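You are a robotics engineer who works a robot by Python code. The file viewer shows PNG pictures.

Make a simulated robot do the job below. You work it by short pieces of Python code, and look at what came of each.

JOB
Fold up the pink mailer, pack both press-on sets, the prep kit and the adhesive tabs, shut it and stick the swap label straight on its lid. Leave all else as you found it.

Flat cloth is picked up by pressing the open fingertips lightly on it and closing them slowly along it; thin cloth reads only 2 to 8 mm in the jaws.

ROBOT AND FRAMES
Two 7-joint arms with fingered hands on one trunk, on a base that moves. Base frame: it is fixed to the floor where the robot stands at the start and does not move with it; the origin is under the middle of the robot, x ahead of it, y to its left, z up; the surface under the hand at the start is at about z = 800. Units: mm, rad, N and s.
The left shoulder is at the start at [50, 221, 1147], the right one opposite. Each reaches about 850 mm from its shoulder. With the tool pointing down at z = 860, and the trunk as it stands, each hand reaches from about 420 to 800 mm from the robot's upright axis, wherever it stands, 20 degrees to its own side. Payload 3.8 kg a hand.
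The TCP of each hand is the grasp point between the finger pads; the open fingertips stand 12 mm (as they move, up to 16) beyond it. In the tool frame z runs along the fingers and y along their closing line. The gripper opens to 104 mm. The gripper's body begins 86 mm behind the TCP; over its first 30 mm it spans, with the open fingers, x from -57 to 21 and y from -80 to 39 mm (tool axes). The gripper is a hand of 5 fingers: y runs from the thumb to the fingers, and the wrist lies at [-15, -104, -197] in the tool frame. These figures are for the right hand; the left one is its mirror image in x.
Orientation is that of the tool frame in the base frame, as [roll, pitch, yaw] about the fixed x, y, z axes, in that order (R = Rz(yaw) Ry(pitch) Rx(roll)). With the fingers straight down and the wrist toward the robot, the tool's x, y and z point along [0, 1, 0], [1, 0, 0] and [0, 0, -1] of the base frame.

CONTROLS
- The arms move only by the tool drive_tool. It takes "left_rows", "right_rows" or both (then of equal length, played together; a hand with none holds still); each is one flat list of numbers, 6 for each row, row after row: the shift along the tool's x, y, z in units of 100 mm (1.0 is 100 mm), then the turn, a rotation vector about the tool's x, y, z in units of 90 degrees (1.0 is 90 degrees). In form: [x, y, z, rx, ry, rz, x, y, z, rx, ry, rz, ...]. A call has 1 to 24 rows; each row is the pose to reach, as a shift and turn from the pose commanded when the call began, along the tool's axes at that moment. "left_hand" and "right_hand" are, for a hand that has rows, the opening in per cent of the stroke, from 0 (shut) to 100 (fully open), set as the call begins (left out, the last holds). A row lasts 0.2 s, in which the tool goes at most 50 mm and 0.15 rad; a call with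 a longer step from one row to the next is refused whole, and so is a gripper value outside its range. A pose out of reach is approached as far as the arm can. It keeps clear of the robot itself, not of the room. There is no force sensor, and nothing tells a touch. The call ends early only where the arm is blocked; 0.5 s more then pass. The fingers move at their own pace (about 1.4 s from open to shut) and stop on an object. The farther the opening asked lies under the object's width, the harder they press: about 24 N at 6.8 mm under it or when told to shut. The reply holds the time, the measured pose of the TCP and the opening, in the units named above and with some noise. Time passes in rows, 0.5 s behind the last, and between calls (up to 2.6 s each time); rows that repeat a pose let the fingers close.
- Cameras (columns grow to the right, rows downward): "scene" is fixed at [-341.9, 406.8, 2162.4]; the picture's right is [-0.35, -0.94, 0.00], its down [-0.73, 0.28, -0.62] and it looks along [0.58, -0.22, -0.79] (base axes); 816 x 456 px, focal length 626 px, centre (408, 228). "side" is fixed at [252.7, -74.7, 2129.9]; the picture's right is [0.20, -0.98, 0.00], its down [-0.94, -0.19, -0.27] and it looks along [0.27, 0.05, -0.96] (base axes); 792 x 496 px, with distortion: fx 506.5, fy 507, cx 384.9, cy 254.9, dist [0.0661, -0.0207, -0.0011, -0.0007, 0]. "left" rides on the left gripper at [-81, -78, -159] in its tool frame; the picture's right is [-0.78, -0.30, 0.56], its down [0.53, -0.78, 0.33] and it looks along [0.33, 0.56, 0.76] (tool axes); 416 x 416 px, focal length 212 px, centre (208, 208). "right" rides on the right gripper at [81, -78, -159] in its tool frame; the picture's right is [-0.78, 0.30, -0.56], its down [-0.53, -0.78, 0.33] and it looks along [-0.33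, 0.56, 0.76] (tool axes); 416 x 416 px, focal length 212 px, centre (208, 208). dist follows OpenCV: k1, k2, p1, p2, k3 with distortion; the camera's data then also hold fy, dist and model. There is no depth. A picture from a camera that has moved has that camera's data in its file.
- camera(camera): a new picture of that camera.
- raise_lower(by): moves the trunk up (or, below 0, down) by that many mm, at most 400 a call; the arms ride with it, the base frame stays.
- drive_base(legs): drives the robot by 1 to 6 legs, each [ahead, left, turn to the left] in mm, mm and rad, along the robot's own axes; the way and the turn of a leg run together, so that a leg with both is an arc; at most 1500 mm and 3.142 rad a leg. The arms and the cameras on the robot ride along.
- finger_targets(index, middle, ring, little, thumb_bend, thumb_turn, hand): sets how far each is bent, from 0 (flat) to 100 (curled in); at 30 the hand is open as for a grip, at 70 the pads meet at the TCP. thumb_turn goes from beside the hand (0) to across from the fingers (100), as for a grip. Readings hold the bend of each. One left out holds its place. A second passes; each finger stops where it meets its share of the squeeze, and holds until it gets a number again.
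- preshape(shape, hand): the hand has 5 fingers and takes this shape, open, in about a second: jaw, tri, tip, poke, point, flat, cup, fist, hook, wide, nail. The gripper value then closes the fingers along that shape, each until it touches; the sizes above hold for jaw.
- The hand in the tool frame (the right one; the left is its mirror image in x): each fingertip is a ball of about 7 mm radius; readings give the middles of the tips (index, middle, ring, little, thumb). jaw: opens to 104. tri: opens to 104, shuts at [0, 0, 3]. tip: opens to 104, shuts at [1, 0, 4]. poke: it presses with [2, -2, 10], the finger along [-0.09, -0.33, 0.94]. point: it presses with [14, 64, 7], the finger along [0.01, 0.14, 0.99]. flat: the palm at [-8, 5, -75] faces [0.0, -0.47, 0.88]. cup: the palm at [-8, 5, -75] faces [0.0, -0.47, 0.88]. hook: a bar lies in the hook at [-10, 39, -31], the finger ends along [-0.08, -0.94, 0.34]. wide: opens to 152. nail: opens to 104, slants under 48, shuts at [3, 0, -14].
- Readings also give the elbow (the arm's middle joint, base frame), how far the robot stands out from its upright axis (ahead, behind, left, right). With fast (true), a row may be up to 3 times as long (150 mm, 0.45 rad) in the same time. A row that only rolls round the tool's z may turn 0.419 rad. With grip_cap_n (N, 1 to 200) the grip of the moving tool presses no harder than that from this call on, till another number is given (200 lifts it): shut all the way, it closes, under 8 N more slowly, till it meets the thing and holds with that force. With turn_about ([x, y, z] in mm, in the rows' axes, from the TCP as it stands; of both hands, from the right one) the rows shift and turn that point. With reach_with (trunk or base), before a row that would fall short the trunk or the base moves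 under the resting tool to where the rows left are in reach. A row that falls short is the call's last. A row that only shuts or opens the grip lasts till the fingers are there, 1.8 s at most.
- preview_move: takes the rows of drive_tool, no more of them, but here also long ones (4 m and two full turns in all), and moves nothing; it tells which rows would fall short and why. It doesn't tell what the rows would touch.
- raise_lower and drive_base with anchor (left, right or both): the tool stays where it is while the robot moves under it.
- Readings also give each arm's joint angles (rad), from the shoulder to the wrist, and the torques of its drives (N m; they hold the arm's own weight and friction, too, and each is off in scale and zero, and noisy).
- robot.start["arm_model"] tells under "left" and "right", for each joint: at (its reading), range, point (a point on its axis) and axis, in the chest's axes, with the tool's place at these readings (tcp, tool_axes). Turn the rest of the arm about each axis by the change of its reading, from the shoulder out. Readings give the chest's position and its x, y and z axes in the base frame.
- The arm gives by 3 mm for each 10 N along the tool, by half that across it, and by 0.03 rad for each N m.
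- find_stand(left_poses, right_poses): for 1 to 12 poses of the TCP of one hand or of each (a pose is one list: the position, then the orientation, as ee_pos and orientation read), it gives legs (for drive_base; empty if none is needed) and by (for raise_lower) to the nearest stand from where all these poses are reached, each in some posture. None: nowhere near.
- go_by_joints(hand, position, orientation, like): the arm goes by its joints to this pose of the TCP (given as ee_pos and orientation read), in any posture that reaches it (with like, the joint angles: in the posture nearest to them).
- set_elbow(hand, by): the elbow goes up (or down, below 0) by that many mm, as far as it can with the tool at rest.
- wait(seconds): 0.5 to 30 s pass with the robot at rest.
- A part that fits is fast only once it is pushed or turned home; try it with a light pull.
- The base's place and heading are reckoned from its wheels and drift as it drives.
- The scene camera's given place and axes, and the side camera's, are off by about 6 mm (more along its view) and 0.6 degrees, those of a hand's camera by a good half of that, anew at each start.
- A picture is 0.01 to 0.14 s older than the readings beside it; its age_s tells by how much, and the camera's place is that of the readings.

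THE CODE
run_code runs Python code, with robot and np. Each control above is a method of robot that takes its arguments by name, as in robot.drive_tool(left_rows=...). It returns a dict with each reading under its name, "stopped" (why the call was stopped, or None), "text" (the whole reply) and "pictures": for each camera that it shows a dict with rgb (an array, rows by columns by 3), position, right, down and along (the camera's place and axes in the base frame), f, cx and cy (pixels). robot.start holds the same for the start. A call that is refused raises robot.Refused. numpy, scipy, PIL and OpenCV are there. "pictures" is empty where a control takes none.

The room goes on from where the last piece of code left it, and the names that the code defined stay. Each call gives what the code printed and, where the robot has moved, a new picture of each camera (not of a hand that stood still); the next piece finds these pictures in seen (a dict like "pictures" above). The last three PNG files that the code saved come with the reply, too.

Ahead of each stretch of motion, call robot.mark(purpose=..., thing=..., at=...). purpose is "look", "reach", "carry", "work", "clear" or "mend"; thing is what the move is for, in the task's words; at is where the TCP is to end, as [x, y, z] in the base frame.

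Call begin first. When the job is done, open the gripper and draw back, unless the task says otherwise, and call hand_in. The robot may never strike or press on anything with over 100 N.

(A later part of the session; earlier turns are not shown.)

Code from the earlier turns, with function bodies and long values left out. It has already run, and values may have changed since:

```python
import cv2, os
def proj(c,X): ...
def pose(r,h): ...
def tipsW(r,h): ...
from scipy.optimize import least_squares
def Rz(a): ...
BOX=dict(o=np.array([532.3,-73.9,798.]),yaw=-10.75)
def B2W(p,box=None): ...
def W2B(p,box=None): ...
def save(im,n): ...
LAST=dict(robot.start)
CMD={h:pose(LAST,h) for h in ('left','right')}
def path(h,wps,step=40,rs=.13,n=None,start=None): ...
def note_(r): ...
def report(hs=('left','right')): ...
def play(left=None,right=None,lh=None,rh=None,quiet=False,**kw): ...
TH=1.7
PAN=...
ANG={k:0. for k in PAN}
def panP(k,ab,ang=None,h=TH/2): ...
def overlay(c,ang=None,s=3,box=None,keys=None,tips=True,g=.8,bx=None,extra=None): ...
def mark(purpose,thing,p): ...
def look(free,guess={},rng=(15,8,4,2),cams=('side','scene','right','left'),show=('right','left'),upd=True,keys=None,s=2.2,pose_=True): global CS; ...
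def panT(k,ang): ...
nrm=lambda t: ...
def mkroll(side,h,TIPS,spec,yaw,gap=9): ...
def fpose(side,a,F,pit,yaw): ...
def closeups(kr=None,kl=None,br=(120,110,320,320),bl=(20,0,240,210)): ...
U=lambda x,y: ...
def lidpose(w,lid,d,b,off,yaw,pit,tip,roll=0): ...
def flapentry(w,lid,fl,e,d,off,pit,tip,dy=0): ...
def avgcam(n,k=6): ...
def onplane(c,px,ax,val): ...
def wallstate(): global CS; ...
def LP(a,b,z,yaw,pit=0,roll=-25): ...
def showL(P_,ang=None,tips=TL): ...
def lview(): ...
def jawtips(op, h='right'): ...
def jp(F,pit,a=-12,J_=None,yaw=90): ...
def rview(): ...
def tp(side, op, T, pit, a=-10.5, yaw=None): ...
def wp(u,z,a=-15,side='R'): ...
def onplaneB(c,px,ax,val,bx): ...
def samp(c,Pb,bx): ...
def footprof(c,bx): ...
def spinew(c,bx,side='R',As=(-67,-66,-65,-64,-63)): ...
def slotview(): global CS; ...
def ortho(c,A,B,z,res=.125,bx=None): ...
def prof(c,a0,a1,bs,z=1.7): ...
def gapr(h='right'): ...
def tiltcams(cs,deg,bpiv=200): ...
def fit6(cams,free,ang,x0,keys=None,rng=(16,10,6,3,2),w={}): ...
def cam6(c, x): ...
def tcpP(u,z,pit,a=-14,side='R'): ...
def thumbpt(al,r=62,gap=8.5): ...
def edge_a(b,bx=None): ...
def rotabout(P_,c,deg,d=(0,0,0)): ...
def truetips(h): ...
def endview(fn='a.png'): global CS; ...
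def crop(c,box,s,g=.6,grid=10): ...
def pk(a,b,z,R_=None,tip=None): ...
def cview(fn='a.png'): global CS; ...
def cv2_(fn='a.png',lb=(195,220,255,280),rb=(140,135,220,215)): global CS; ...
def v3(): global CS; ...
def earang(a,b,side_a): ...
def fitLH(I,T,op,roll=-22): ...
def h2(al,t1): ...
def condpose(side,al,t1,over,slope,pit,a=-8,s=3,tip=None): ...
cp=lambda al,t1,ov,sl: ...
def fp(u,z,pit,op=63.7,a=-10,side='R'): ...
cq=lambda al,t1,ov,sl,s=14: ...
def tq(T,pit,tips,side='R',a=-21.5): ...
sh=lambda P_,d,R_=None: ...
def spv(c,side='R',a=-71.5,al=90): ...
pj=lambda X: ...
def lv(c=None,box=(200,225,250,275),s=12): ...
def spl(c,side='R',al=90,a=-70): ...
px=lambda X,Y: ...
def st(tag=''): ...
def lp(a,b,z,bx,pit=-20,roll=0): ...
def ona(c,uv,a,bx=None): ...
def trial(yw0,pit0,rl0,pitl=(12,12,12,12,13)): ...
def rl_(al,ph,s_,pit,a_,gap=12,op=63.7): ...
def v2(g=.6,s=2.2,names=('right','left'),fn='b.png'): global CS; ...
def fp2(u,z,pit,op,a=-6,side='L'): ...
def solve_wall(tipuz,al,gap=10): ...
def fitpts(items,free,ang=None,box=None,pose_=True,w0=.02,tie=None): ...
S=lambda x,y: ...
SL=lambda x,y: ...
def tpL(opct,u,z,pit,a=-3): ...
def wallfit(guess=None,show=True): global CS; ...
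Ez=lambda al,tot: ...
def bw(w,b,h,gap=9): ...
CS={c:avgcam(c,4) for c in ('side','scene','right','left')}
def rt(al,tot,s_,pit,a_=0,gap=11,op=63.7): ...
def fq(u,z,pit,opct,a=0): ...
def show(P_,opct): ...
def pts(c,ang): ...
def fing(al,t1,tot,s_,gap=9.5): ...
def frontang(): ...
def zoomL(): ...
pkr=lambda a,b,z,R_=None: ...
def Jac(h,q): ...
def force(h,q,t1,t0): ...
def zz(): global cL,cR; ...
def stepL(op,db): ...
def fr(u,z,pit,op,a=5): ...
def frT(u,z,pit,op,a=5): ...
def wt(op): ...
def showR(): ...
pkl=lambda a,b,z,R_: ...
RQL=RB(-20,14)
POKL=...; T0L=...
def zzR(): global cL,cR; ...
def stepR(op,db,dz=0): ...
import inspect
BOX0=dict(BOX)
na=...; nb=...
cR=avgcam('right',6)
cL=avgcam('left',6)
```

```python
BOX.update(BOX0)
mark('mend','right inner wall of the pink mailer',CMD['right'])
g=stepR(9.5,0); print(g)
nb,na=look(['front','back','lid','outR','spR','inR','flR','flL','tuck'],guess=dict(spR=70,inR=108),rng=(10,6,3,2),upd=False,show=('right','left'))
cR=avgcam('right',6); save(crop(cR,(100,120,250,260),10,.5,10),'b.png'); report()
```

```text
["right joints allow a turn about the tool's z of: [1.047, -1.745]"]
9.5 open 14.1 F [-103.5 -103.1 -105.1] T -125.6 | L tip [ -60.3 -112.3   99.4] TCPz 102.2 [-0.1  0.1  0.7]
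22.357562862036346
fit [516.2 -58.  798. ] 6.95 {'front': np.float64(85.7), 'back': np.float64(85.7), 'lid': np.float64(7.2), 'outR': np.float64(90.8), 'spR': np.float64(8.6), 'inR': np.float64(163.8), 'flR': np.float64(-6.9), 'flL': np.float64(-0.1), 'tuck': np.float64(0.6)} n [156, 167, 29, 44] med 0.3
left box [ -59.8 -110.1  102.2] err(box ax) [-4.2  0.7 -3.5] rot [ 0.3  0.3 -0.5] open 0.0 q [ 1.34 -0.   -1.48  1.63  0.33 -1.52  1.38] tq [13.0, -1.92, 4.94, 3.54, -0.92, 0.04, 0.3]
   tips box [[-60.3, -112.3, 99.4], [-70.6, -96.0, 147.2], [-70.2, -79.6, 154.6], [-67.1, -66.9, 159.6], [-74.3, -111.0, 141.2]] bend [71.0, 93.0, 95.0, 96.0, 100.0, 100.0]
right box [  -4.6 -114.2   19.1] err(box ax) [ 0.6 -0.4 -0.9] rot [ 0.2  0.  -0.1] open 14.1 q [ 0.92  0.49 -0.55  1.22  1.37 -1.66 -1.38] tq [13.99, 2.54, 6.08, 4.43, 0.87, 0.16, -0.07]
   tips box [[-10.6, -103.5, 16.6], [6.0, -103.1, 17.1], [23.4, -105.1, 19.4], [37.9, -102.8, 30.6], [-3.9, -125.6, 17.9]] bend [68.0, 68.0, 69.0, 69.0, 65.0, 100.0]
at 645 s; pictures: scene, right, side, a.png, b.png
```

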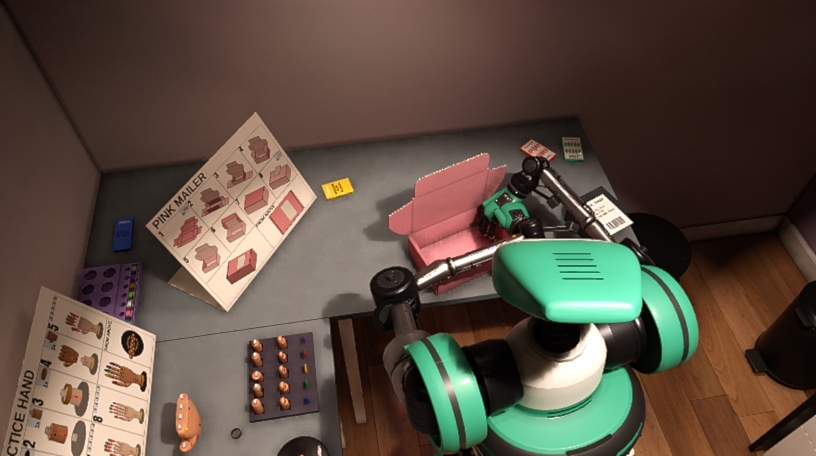

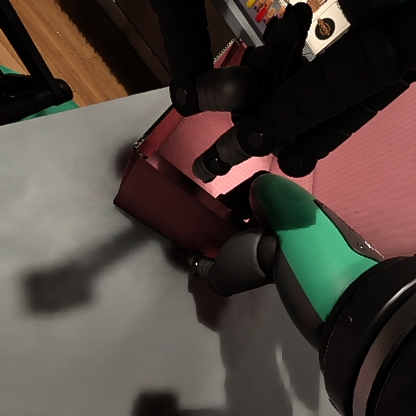

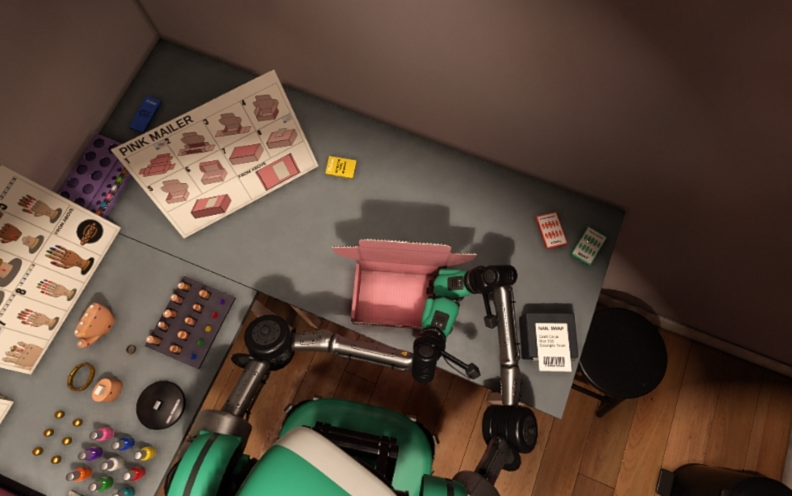

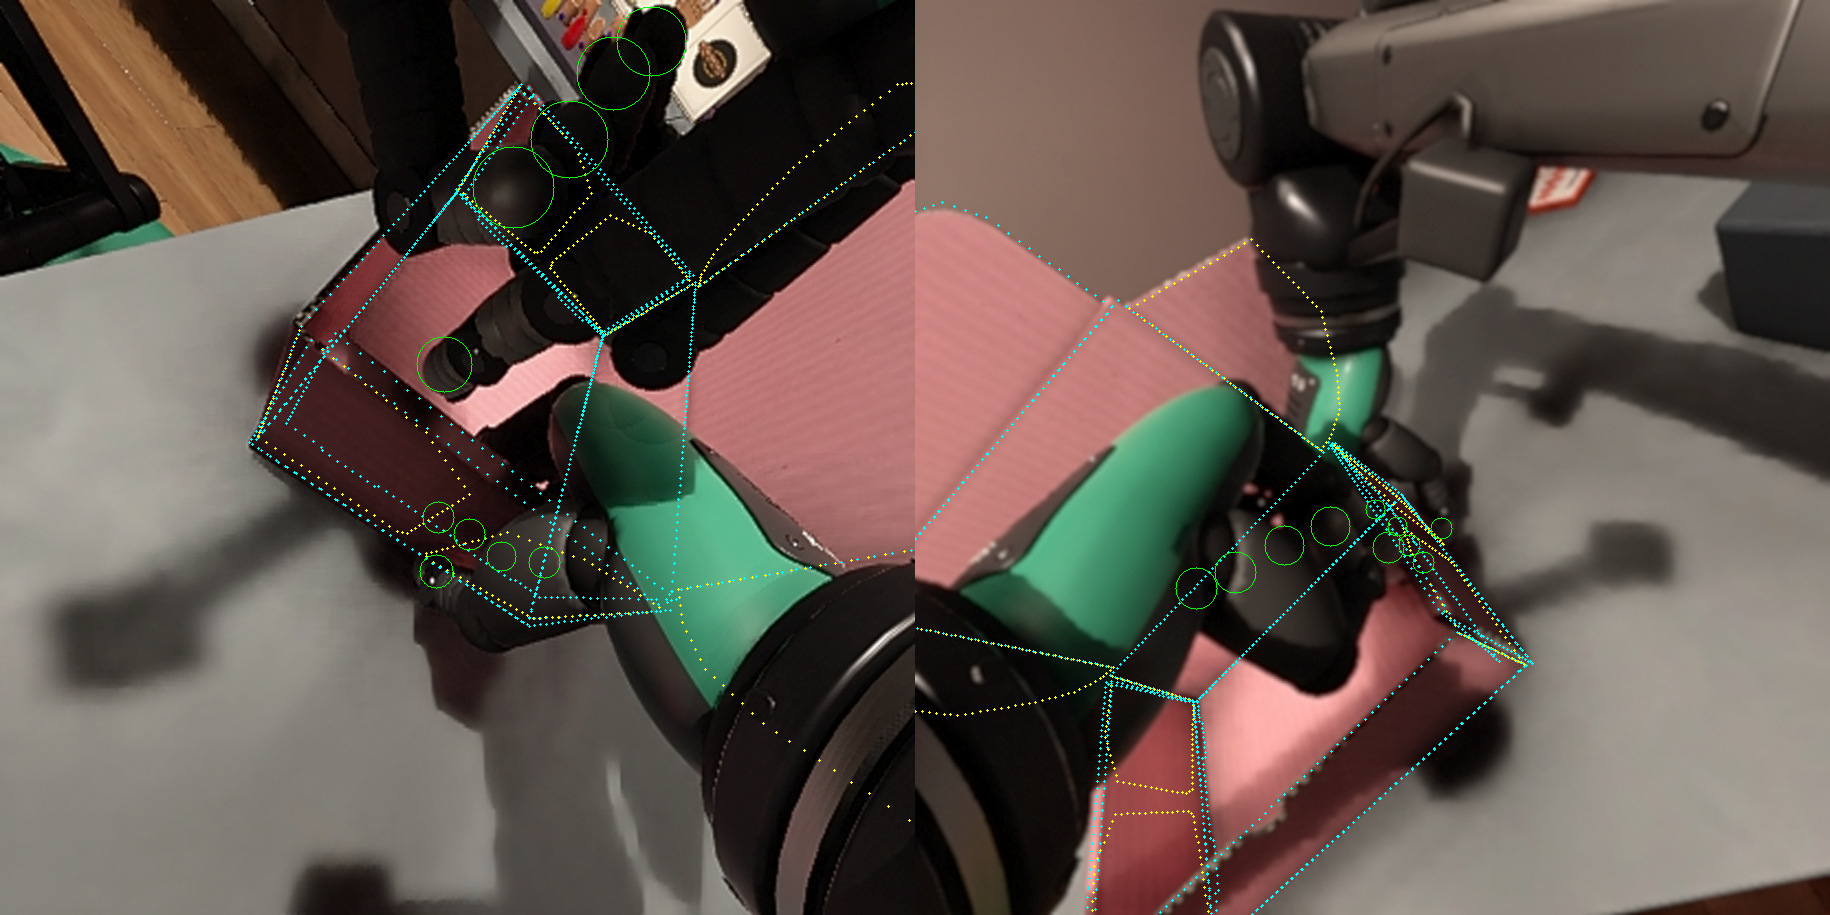

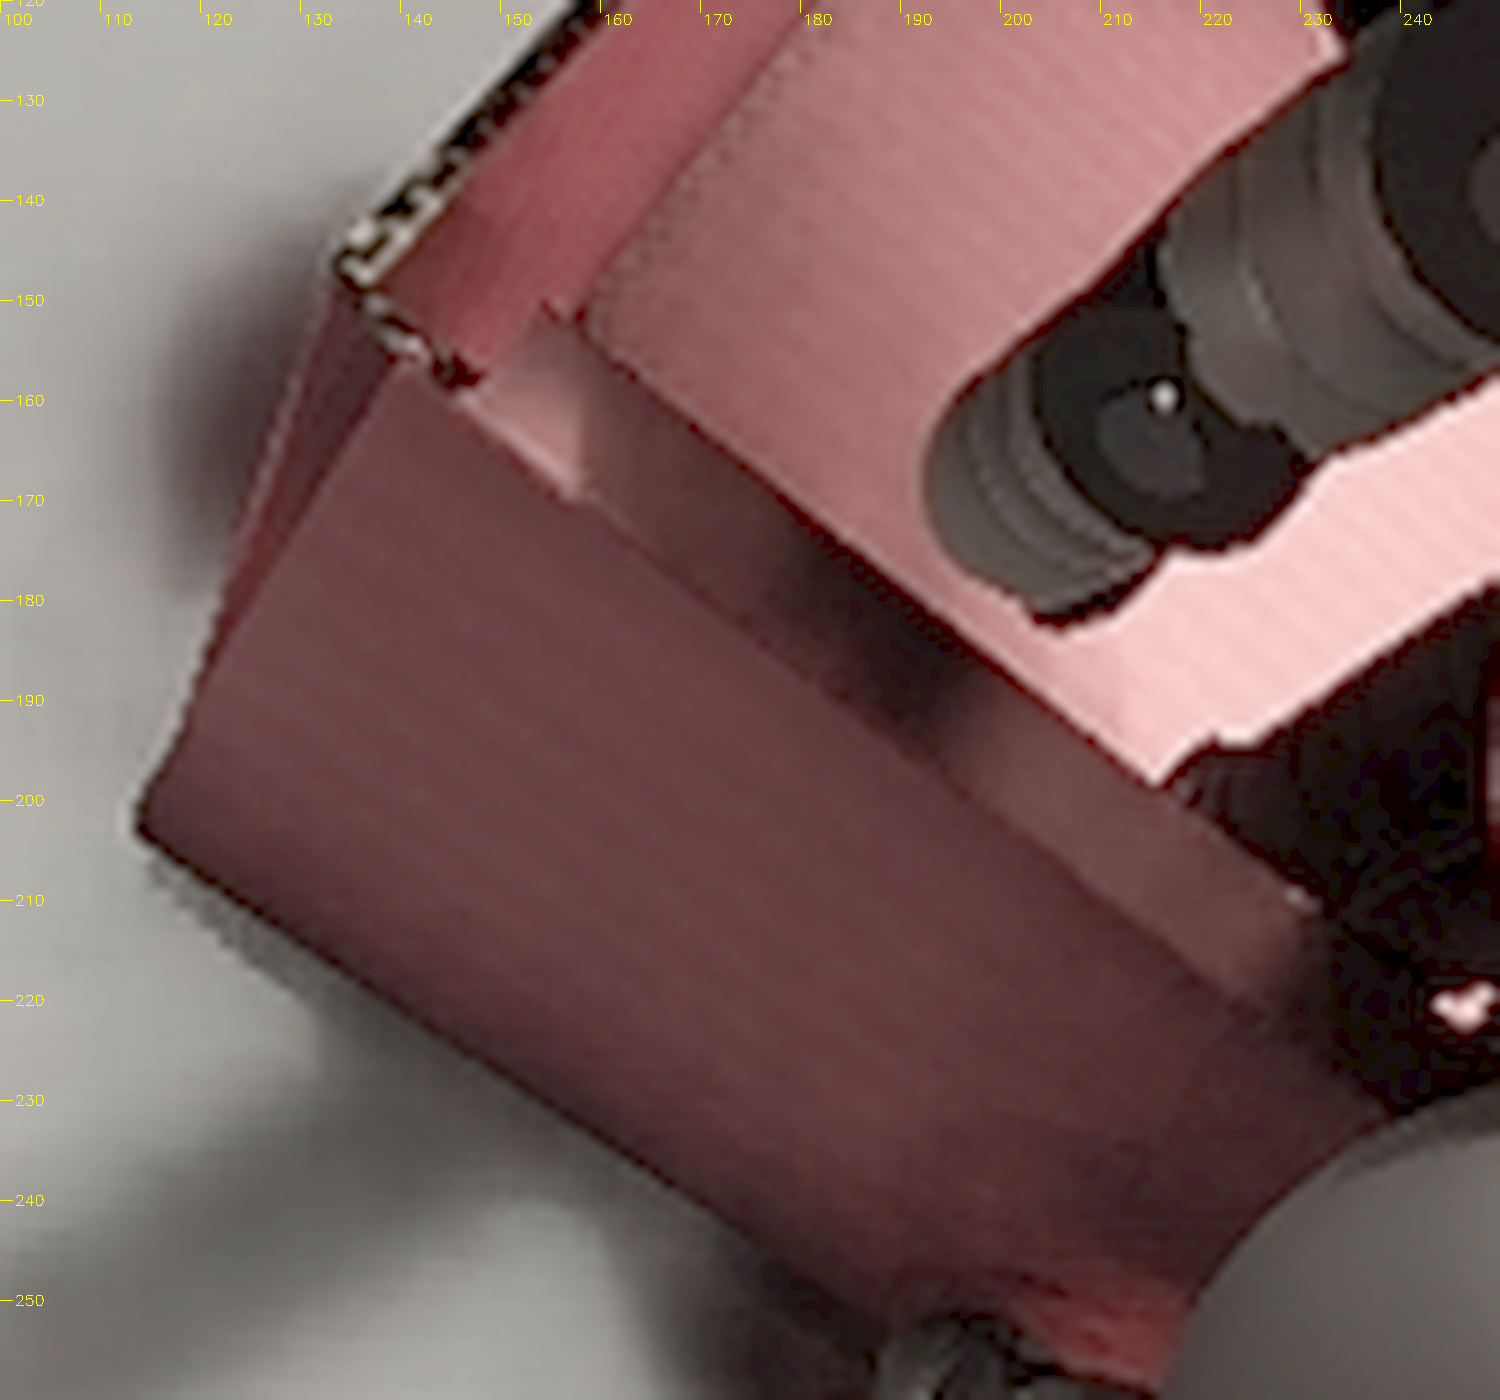

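```python
BOX.update(nb); ANG.update({k:na[k] for k in('front','back','lid','flR','flL','tuck')})
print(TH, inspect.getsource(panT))
# apparent width of the spine for several angles
for th in (10,30,45,60,75,90):
    a_={**ANG,'outR':90.5,'spR':th,'inR':178-th}
    out=[]
    for h in (-TH/2,0,TH/2):
        u=proj(cR,B2W(panP('spR',[[-71.5,-192],[-71.5,-199],[0,-192],[0,-199]],a_,h)))
        out.append(u[:2].round(1).tolist())
    print(th,out)
for h in (-TH/2,TH/2): print(proj(cR,B2W(panP('outR',[[-75.5,-192],[-75.5,-118.5]],{**ANG,'outR':90.5},h))).round(1))
print(W2B(cR['position']),W2B(tipsW(LAST,'right')).round(1),W2B(tipsW(LAST,'left')).round(1))
```

```text
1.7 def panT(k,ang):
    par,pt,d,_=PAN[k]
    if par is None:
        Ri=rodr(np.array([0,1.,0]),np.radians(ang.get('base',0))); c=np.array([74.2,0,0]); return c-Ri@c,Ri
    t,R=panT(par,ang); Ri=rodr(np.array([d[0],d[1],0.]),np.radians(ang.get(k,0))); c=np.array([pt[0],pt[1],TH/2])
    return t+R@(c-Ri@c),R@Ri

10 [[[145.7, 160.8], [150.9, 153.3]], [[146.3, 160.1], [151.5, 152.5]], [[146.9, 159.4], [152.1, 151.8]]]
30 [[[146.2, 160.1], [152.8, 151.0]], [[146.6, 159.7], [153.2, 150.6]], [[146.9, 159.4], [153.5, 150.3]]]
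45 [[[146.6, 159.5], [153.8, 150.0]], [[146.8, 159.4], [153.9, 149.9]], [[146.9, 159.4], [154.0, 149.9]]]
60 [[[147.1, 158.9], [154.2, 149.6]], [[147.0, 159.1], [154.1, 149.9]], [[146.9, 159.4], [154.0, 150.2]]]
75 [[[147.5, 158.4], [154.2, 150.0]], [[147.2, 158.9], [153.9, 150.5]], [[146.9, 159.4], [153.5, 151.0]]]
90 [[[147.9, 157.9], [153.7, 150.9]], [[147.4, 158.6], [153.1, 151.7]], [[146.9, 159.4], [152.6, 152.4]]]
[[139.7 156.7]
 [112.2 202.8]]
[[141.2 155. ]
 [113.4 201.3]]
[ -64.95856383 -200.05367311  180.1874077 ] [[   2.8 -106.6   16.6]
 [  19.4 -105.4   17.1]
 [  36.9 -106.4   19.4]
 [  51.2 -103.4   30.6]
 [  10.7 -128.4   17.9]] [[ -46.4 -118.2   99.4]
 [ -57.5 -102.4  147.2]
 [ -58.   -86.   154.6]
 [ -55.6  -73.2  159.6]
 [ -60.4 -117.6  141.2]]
at 645 s; pictures: none, as the robot has not moved
```

```python
def linefit(c,pts,lines,free,ang,box,w0=.02,extra=None):
    x0=np.r_[box['o'][:2],box['yaw'],[ang[k] for k in free]]
    def mk(x):
        b=dict(o=np.array([x[0],x[1],798.]),yaw=x[2]); a=dict(ang); a.update(zip(free,x[3:])); return b,a
    def rs(x):
        b,a=mk(x); r=[]
        for k,p,h,uv in pts: r+=list(proj(c,B2W(panP(k,[p],a,h),b))[0]-np.array(uv))
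        for k,p,q,h,uv in lines:
            A,B=proj(c,B2W(panP(k,[p,q],a,h),b)); t=(B-A)/np.linalg.norm(B-A); d=np.array(uv)-A; r.append(t[0]*d[1]-t[1]*d[0])
        if extra: r+=extra(b,a)
        return np.r_[r,(x[:3]-x0[:3])*np.array([.1,.1,.3]),(x[3:]-x0[3:])*w0]
    s=least_squares(rs,x0); b,a=mk(s.x); print(b['o'].round(1),round(b['yaw'],2),{k:round(float(a[k]),1) for k in free},s.fun.round(1)); return b,a
pts=[('outR',[-75.5,-192],-TH/2,(139.5,156.5)),('outR',[-75.5,-118.5],-TH/2,(113.5,203)),('spR',[-71.5,-192],-TH/2,(146,159.5)),('spR',[-71.5,-199],-TH/2,(154.5,150.5)),('front',[-147.5,-115.5],-TH/2,(133.5,146))]
lines=[('outR',[-75,-118.5],[0,-118.5],-TH/2,(181,250.5)),('spR',[-75,-192],[0,-192],-TH/2,(227,222)),('spR',[-75,-199],[0,-199],-TH/2,(232,211)),('spR',[-75,-199],[0,-199],-TH/2,(190,181))]
for th in (30,70):
    b1,a1=linefit(cR,pts,lines,['outR','spR','front'],{**ANG,'spR':th,'outR':90},BOX)
    print(W2B(tipsW(LAST,'right'),b1).round(1).tolist(),W2B(tipsW(LAST,'left'),b1)[0].round(1))
```

```text
[518.4 -59.2 798. ] 6.01 {'outR': 90.6, 'spR': 45.6, 'front': 85.1} [ 0.3  0.4 -1.3  0.   0.8  0.2 -0.5 -0.2 -0.   0.   1.1 -0.2 -1.5  1.4
  0.2 -0.1 -0.3  0.   0.3 -0. ]
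[[2.5, -105.2, 16.6], [19.0, -103.7, 17.1], [36.5, -104.4, 19.4], [50.8, -101.1, 30.6], [10.7, -126.8, 17.9]] [ -46.5 -117.5   99.4]
[518.5 -59.2 798. ] 5.95 {'outR': 90.5, 'spR': 52.2, 'front': 85.1} [ 0.2  0.5 -1.3 -0.   0.8  0.2 -0.3 -0.3 -0.   0.   1.  -0.2 -1.5  1.5
  0.2 -0.1 -0.3  0.  -0.4 -0. ]
[[2.5, -105.1, 16.6], [19.0, -103.6, 17.1], [36.5, -104.3, 19.4], [50.8, -101.0, 30.6], [10.7, -126.8, 17.9]] [ -46.5 -117.5   99.4]
at 645 s; pictures: none, as the robot has not moved
```

```python
BOX.update(b1); ANG.update(spR=50,inR=128,outR=90.5,front=85.1)
print(W2B(CMD['left'][0]+CMD['left'][1]@POKL[0]).round(1),POKL[0])
def pressL(z,a=-50,b=-111.3,n=1,hold=1):
    P=pkl(a,b,z,RQL); play(left=path('left',[P],step=8,n=n)+[P]*hold,quiet=True)
    t=W2B(tipsW(LAST,'left')[0]); e=(pose(LAST,'left')[0]-CMD['left'][0])@Rz(BOX['yaw']); tr=W2B(tipsW(LAST,'right'))
    print('cmd',z,'tip',t.round(1),'TCP',W2B(pose(LAST,'left')[0]).round(1),'err',e.round(1),'F',force('left',LAST['left_joint angles'],LAST['left_joint torques'],T0L)[0],'bend',LAST['left_bend'][0],'| R u',(118.5+tr[[0,1,2,4],1]).round(1),tr[0,2].round(1),LAST['right_opening'])
mark('work','right inner wall of the pink mailer: press the tabs into the slots',pkl(-50,-111.3,84,RQL))
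P=pkl(-50,-111.3,97,RQL); play(left=[P],quiet=True)
pressL(86,n=2)
cR=avgcam('right',4); cL=avgcam('left',4)
save(np.hstack([crop(cR,(125,135,205,210),12,.45,10),crop(cL,(190,225,270,300),12,.45,10)]),'a.png')
```

```text
[ -42.4 -118.1  101.9] [-2.6 -0.7  3.7]
["left joints allow a turn about the tool's z of: [2.793, -0.873]"]
["left joints allow a turn about the tool's z of: [2.618, -1.047]"]
cmd 86 tip [ -53.2 -111.    84.9] TCP [ -52.9 -109.    88.3] err [-3.4 -0.2 -1.5] F [-0.4 -0.4 -1.9] bend 71.0 | R u [ 15.4  15.9  17.9 -11.7] 15.7 11.9
at 647 s; pictures: scene, left, side, a.png
```

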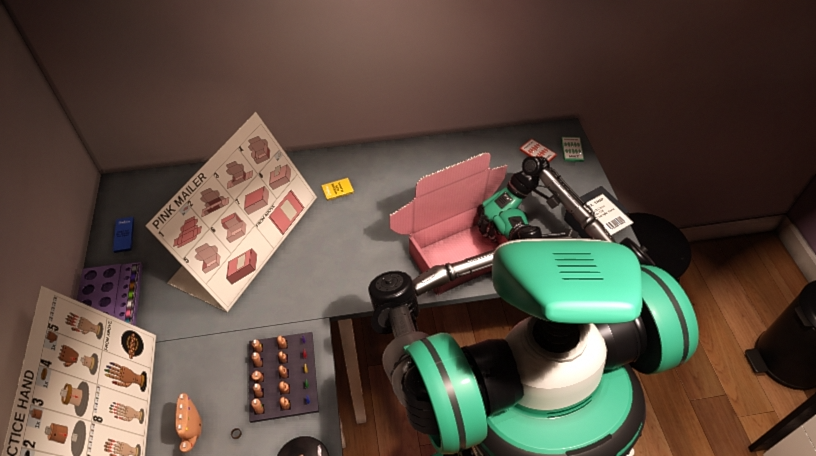

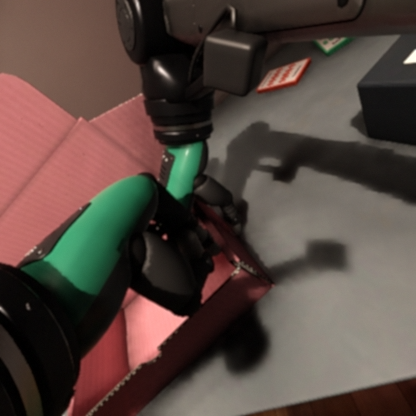

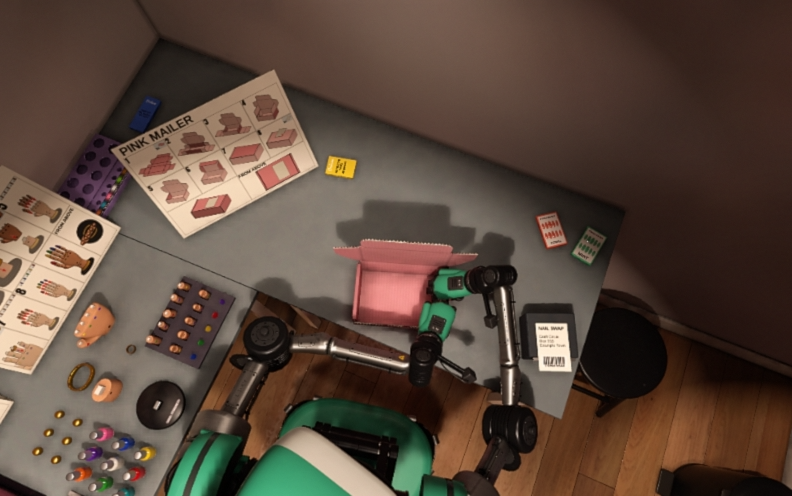

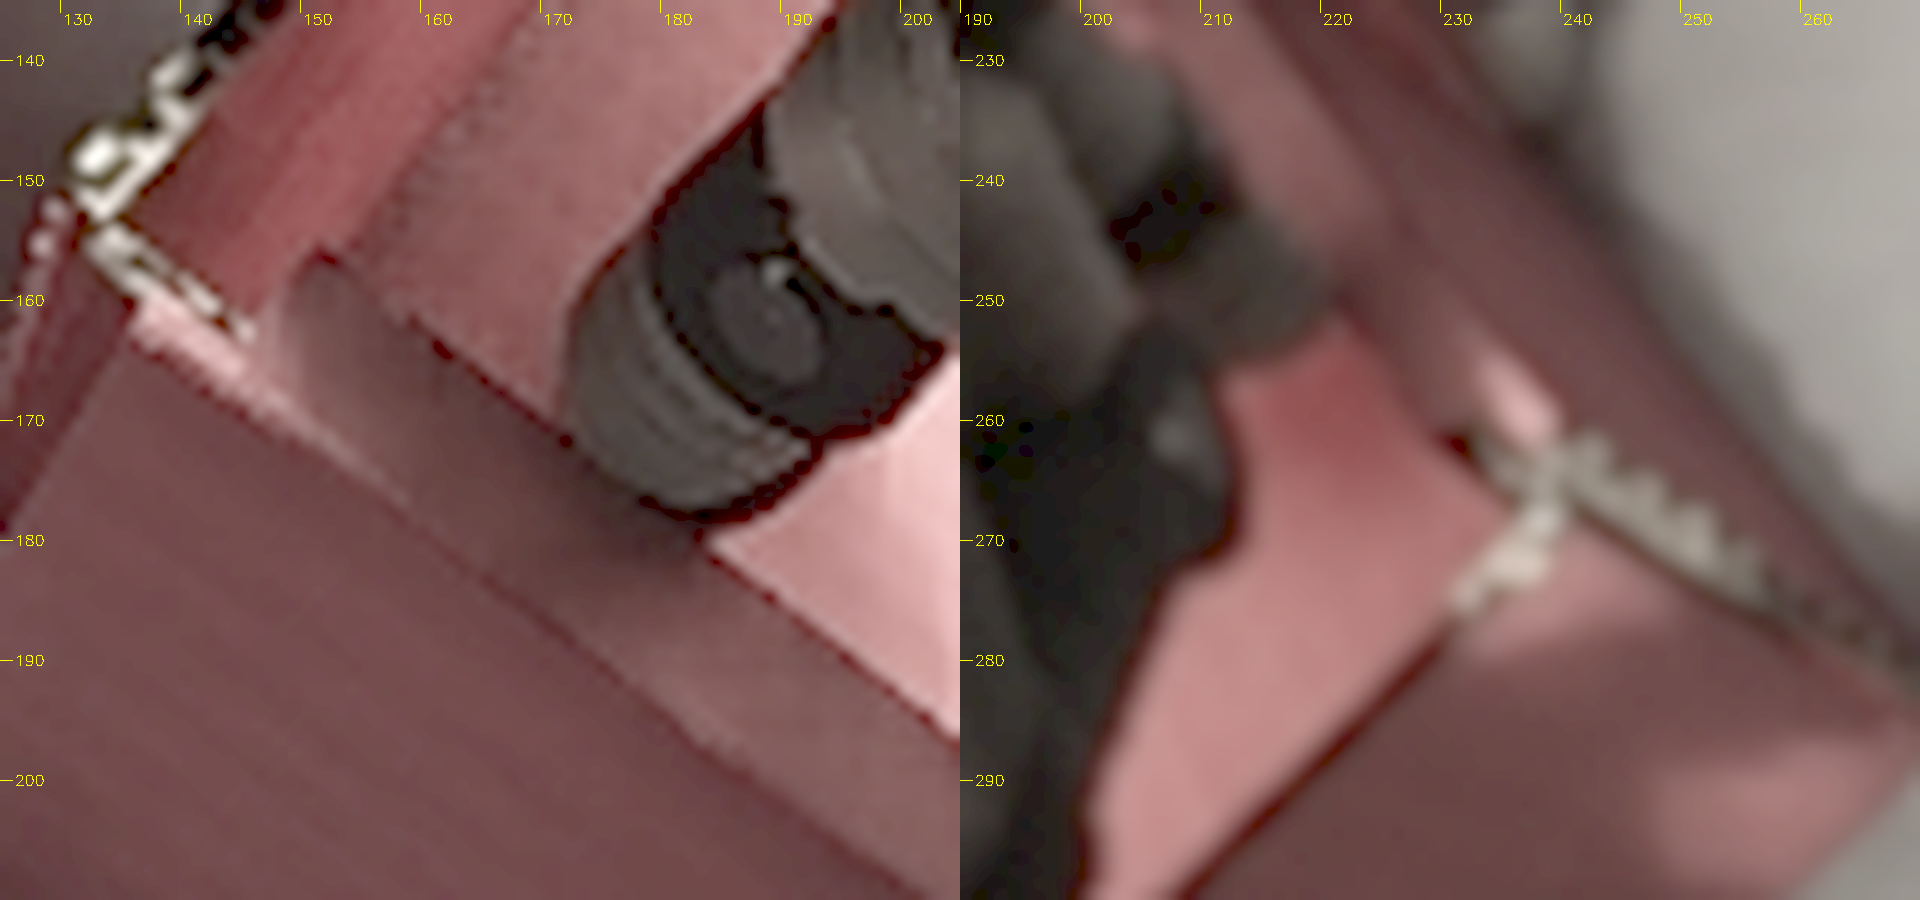

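```python
pressL(94,a=-48)
def rd():
    tr=W2B(tipsW(LAST,'right')); t=W2B(tipsW(LAST,'left')[0])
    print('R u',(118.5+tr[[0,1,2,4],1]).round(1),'z',tr[[0,1,4],2].round(1),LAST['right_opening'],LAST['right_bend'],'L',t.round(1),LAST['left_bend'][0])
for i in range(5):
    note_(robot.wait(seconds=.5)); rd()
print(LAST['text'] if 'text' in LAST else LAST.keys())
```

```text
["left joints allow a turn about the tool's z of: [2.618, -1.047]"]
cmd 94 tip [ -50.7 -110.8   92.3] TCP [ -50.7 -109.1   94.7] err [-3.2 -0.4 -3.1] F [0.1 0.7 1.6] bend 71.0 | R u [ 15.3  15.8  19.6 -11.8] 15.6 11.7
R u [ 15.3  15.8  21.3 -11.8] z [15.6 15.9 16. ] 11.8 [66.0, 67.0, 64.0, 70.0, 64.0, 100.0] L [ -50.9 -112.5   91.3] 71.0
R u [ 15.3  15.8  22.  -11.8] z [15.6 15.9 16. ] 11.8 [66.0, 67.0, 63.0, 70.0, 64.0, 100.0] L [ -51.1 -112.6   91.2] 71.0
R u [ 15.3  15.8  22.  -11.8] z [15.5 15.8 15.9] 11.8 [66.0, 67.0, 63.0, 70.0, 64.0, 100.0] L [ -51.1 -112.6   91.2] 71.0
R u [ 15.3  15.8  22.  -11.8] z [15.5 15.8 15.9] 11.8 [66.0, 67.0, 63.0, 70.0, 64.0, 100.0] L [ -50.9 -112.5   91.2] 71.0
R u [ 15.3  15.8  22.  -11.8] z [15.5 15.8 15.9] 11.8 [66.0, 67.0, 63.0, 70.0, 64.0, 100.0] L [ -50.9 -112.5   91.2] 71.0
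clock: 649.9
left_ee_pos: [479.5, -173.1, 892.7]
left_orientation: [2.903, -0.004, 1.388]
left_opening: 0.0
left_shape: poke
left_bend: [71.0, 93.0, 95.0, 96.0, 100.0, 100.0]
left_fingertips: [[-3.3, -0.2, 3.5], [9.6, -4.0, -47.2], [25.1, -7.5, -55.6], [38.1, -7.8, -60.8], [-5.8, -3.7, -41.1]]
left_joint angles: [1.328, 0.016, -1.497, 1.662, 0.318, -1.527, 1.405]
left_joint torques: [12.81, -1.84, 4.9, 3.9, -1.08, -0.09, 0.31]
left_elbow: [320.6, 193.7, 1038.4]
right_ee_pos: [539.6, -172.9, 817.1]
right_orientation: [3.137, 0.0, -2.964]
right_opening: 11.8
right_shape: wide
right_bend: [66.0, 67.0, 63.0, 70.0, 64.0, 100.0]
right_fingertips: [[5.8, 12.5, 3.7], [-10.4, 11.8, 3.4], [-26.7, 16.8, 0.1], [-42.8, 8.3, -12.1], [0.0, -15.1, 3.1]]
right_joint angles: [0.916, 0.49, -0.548, 1.222, 1.374, -1.655, -1.379]
right_joint torques: [13.7, 2.7, 5.98, 4.43, 0.69, 0.05, -0.08]
right_elbow: [255.8, -345.9, 976.2]
trunk travel left (down, up): [-226.0, 231.0]
robot x, y, heading: [-0.7, -1.7, 0.002]
stands out: [623.0, 316.0, 300.0, 420.0]
chest position: [11.1, 1.4, 1152.8]
chest axes: [[0.9901, 0.0, -0.1405], [0.0, 1.0, 0.0], [0.1405, 0.0, 0.9901]]
at 650 s; pictures: scene, left, side
```

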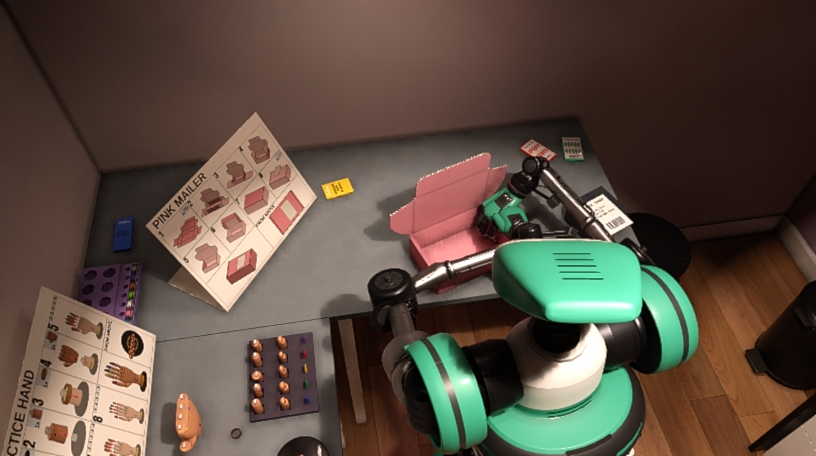

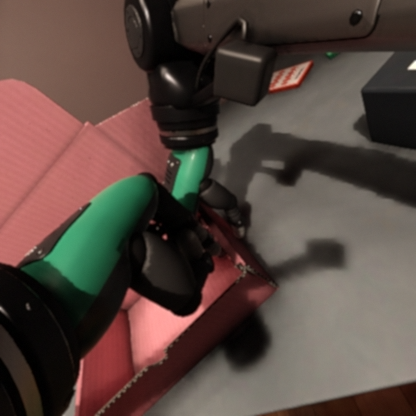

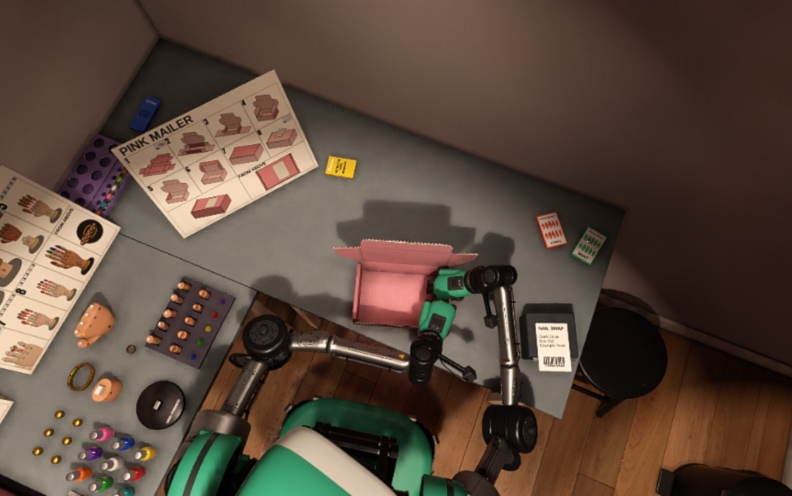

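```python
note_(robot.finger_targets(index=69.3,middle=69.6,ring=69,hand='right')); rd(); print(LAST['right_fingertips'])
note_(robot.wait(seconds=.5)); rd(); print(LAST['right_fingertips'])
cR=avgcam('right',6); save(crop(cR,(100,120,250,260),10,.5,10),'b.png')
```

```text
R u [ 11.7  12.8  13.4 -13. ] z [14.6 14.7 16. ] 11.4 [68.0, 69.0, 69.0, 70.0, 64.0, 100.0] L [ -51.1 -112.7   91.2] 71.0
[[5.5, 9.2, 4.5], [-10.8, 9.1, 4.4], [-27.1, 8.5, -0.7], [-42.8, 8.3, -12.1], [0.4, -16.0, 3.0]]
R u [ 11.8  11.3  13.5 -12.9] z [14.6 15.2 16. ] 10.9 [68.0, 69.0, 69.0, 70.0, 64.0, 100.0] L [ -51.  -112.6   91.2] 71.0
[[5.5, 9.2, 4.5], [-11.5, 7.4, 3.9], [-27.1, 8.5, -0.7], [-42.8, 8.3, -12.1], [0.4, -16.0, 3.0]]
at 652 s; pictures: scene, side, b.png
```

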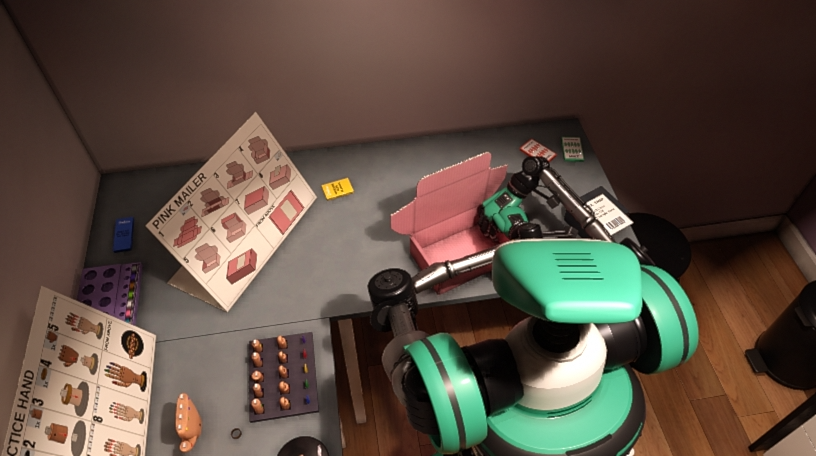

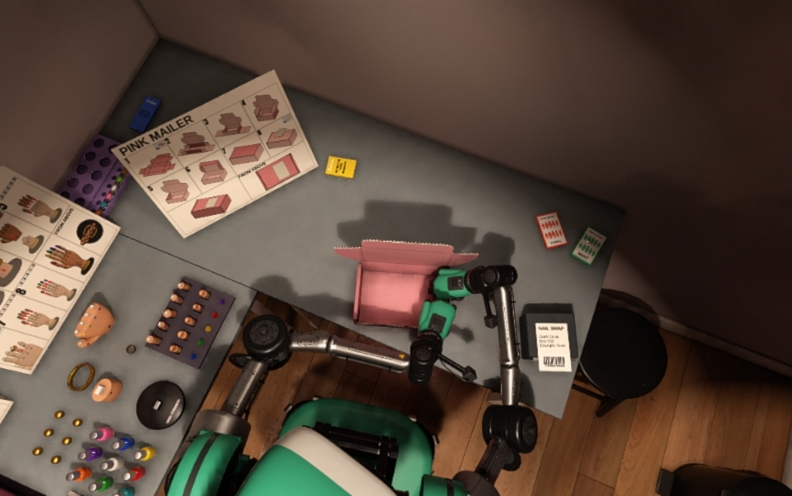

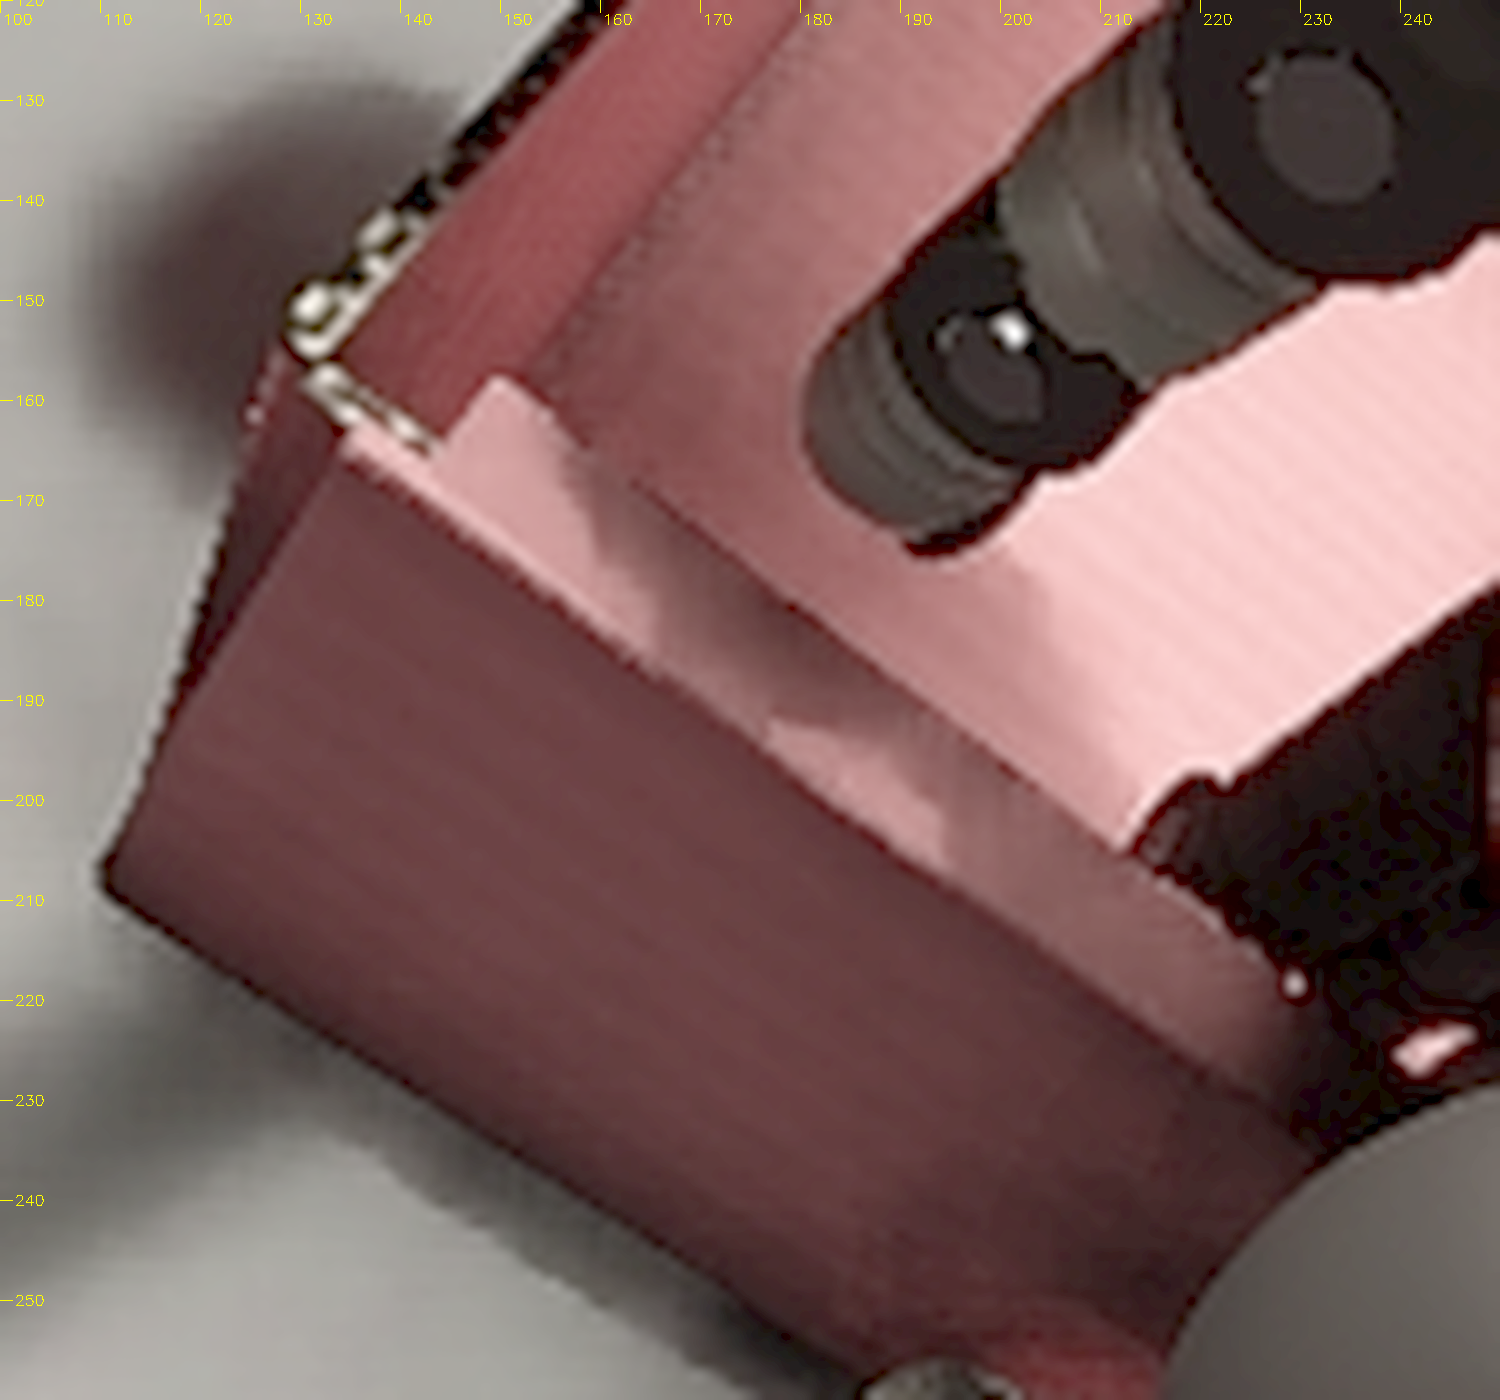

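```python
note_(robot.finger_targets(thumb_bend=65.8,hand='right')); rd(); print(LAST['right_fingertips'])
note_(robot.wait(seconds=.5)); rd(); print(LAST['right_fingertips'])
cR=avgcam('right',6); save(crop(cR,(100,120,250,260),10,.5,10),'b.png')
```

```text
R u [ 11.3  11.8  14.  -10.4] z [15.1 15.4 16.3] 7.2 [69.0, 69.0, 69.0, 70.0, 66.0, 100.0] L [ -51.  -112.4   91.2] 71.0
[[7.1, 8.3, 4.2], [-11.5, 7.4, 3.9], [-27.1, 8.5, -0.7], [-42.8, 8.3, -12.1], [1.3, -13.9, 2.9]]
R u [ 11.2  11.7  13.9 -10.5] z [15.1 15.4 16.3] 7.1 [69.0, 69.0, 69.0, 70.0, 66.0, 100.0] L [ -51.  -112.5   91.2] 71.0
[[7.1, 8.3, 4.2], [-11.5, 7.4, 3.9], [-27.1, 8.5, -0.7], [-42.8, 8.3, -12.1], [1.3, -13.9, 2.9]]
at 653 s; pictures: scene, right, side, b.png
```

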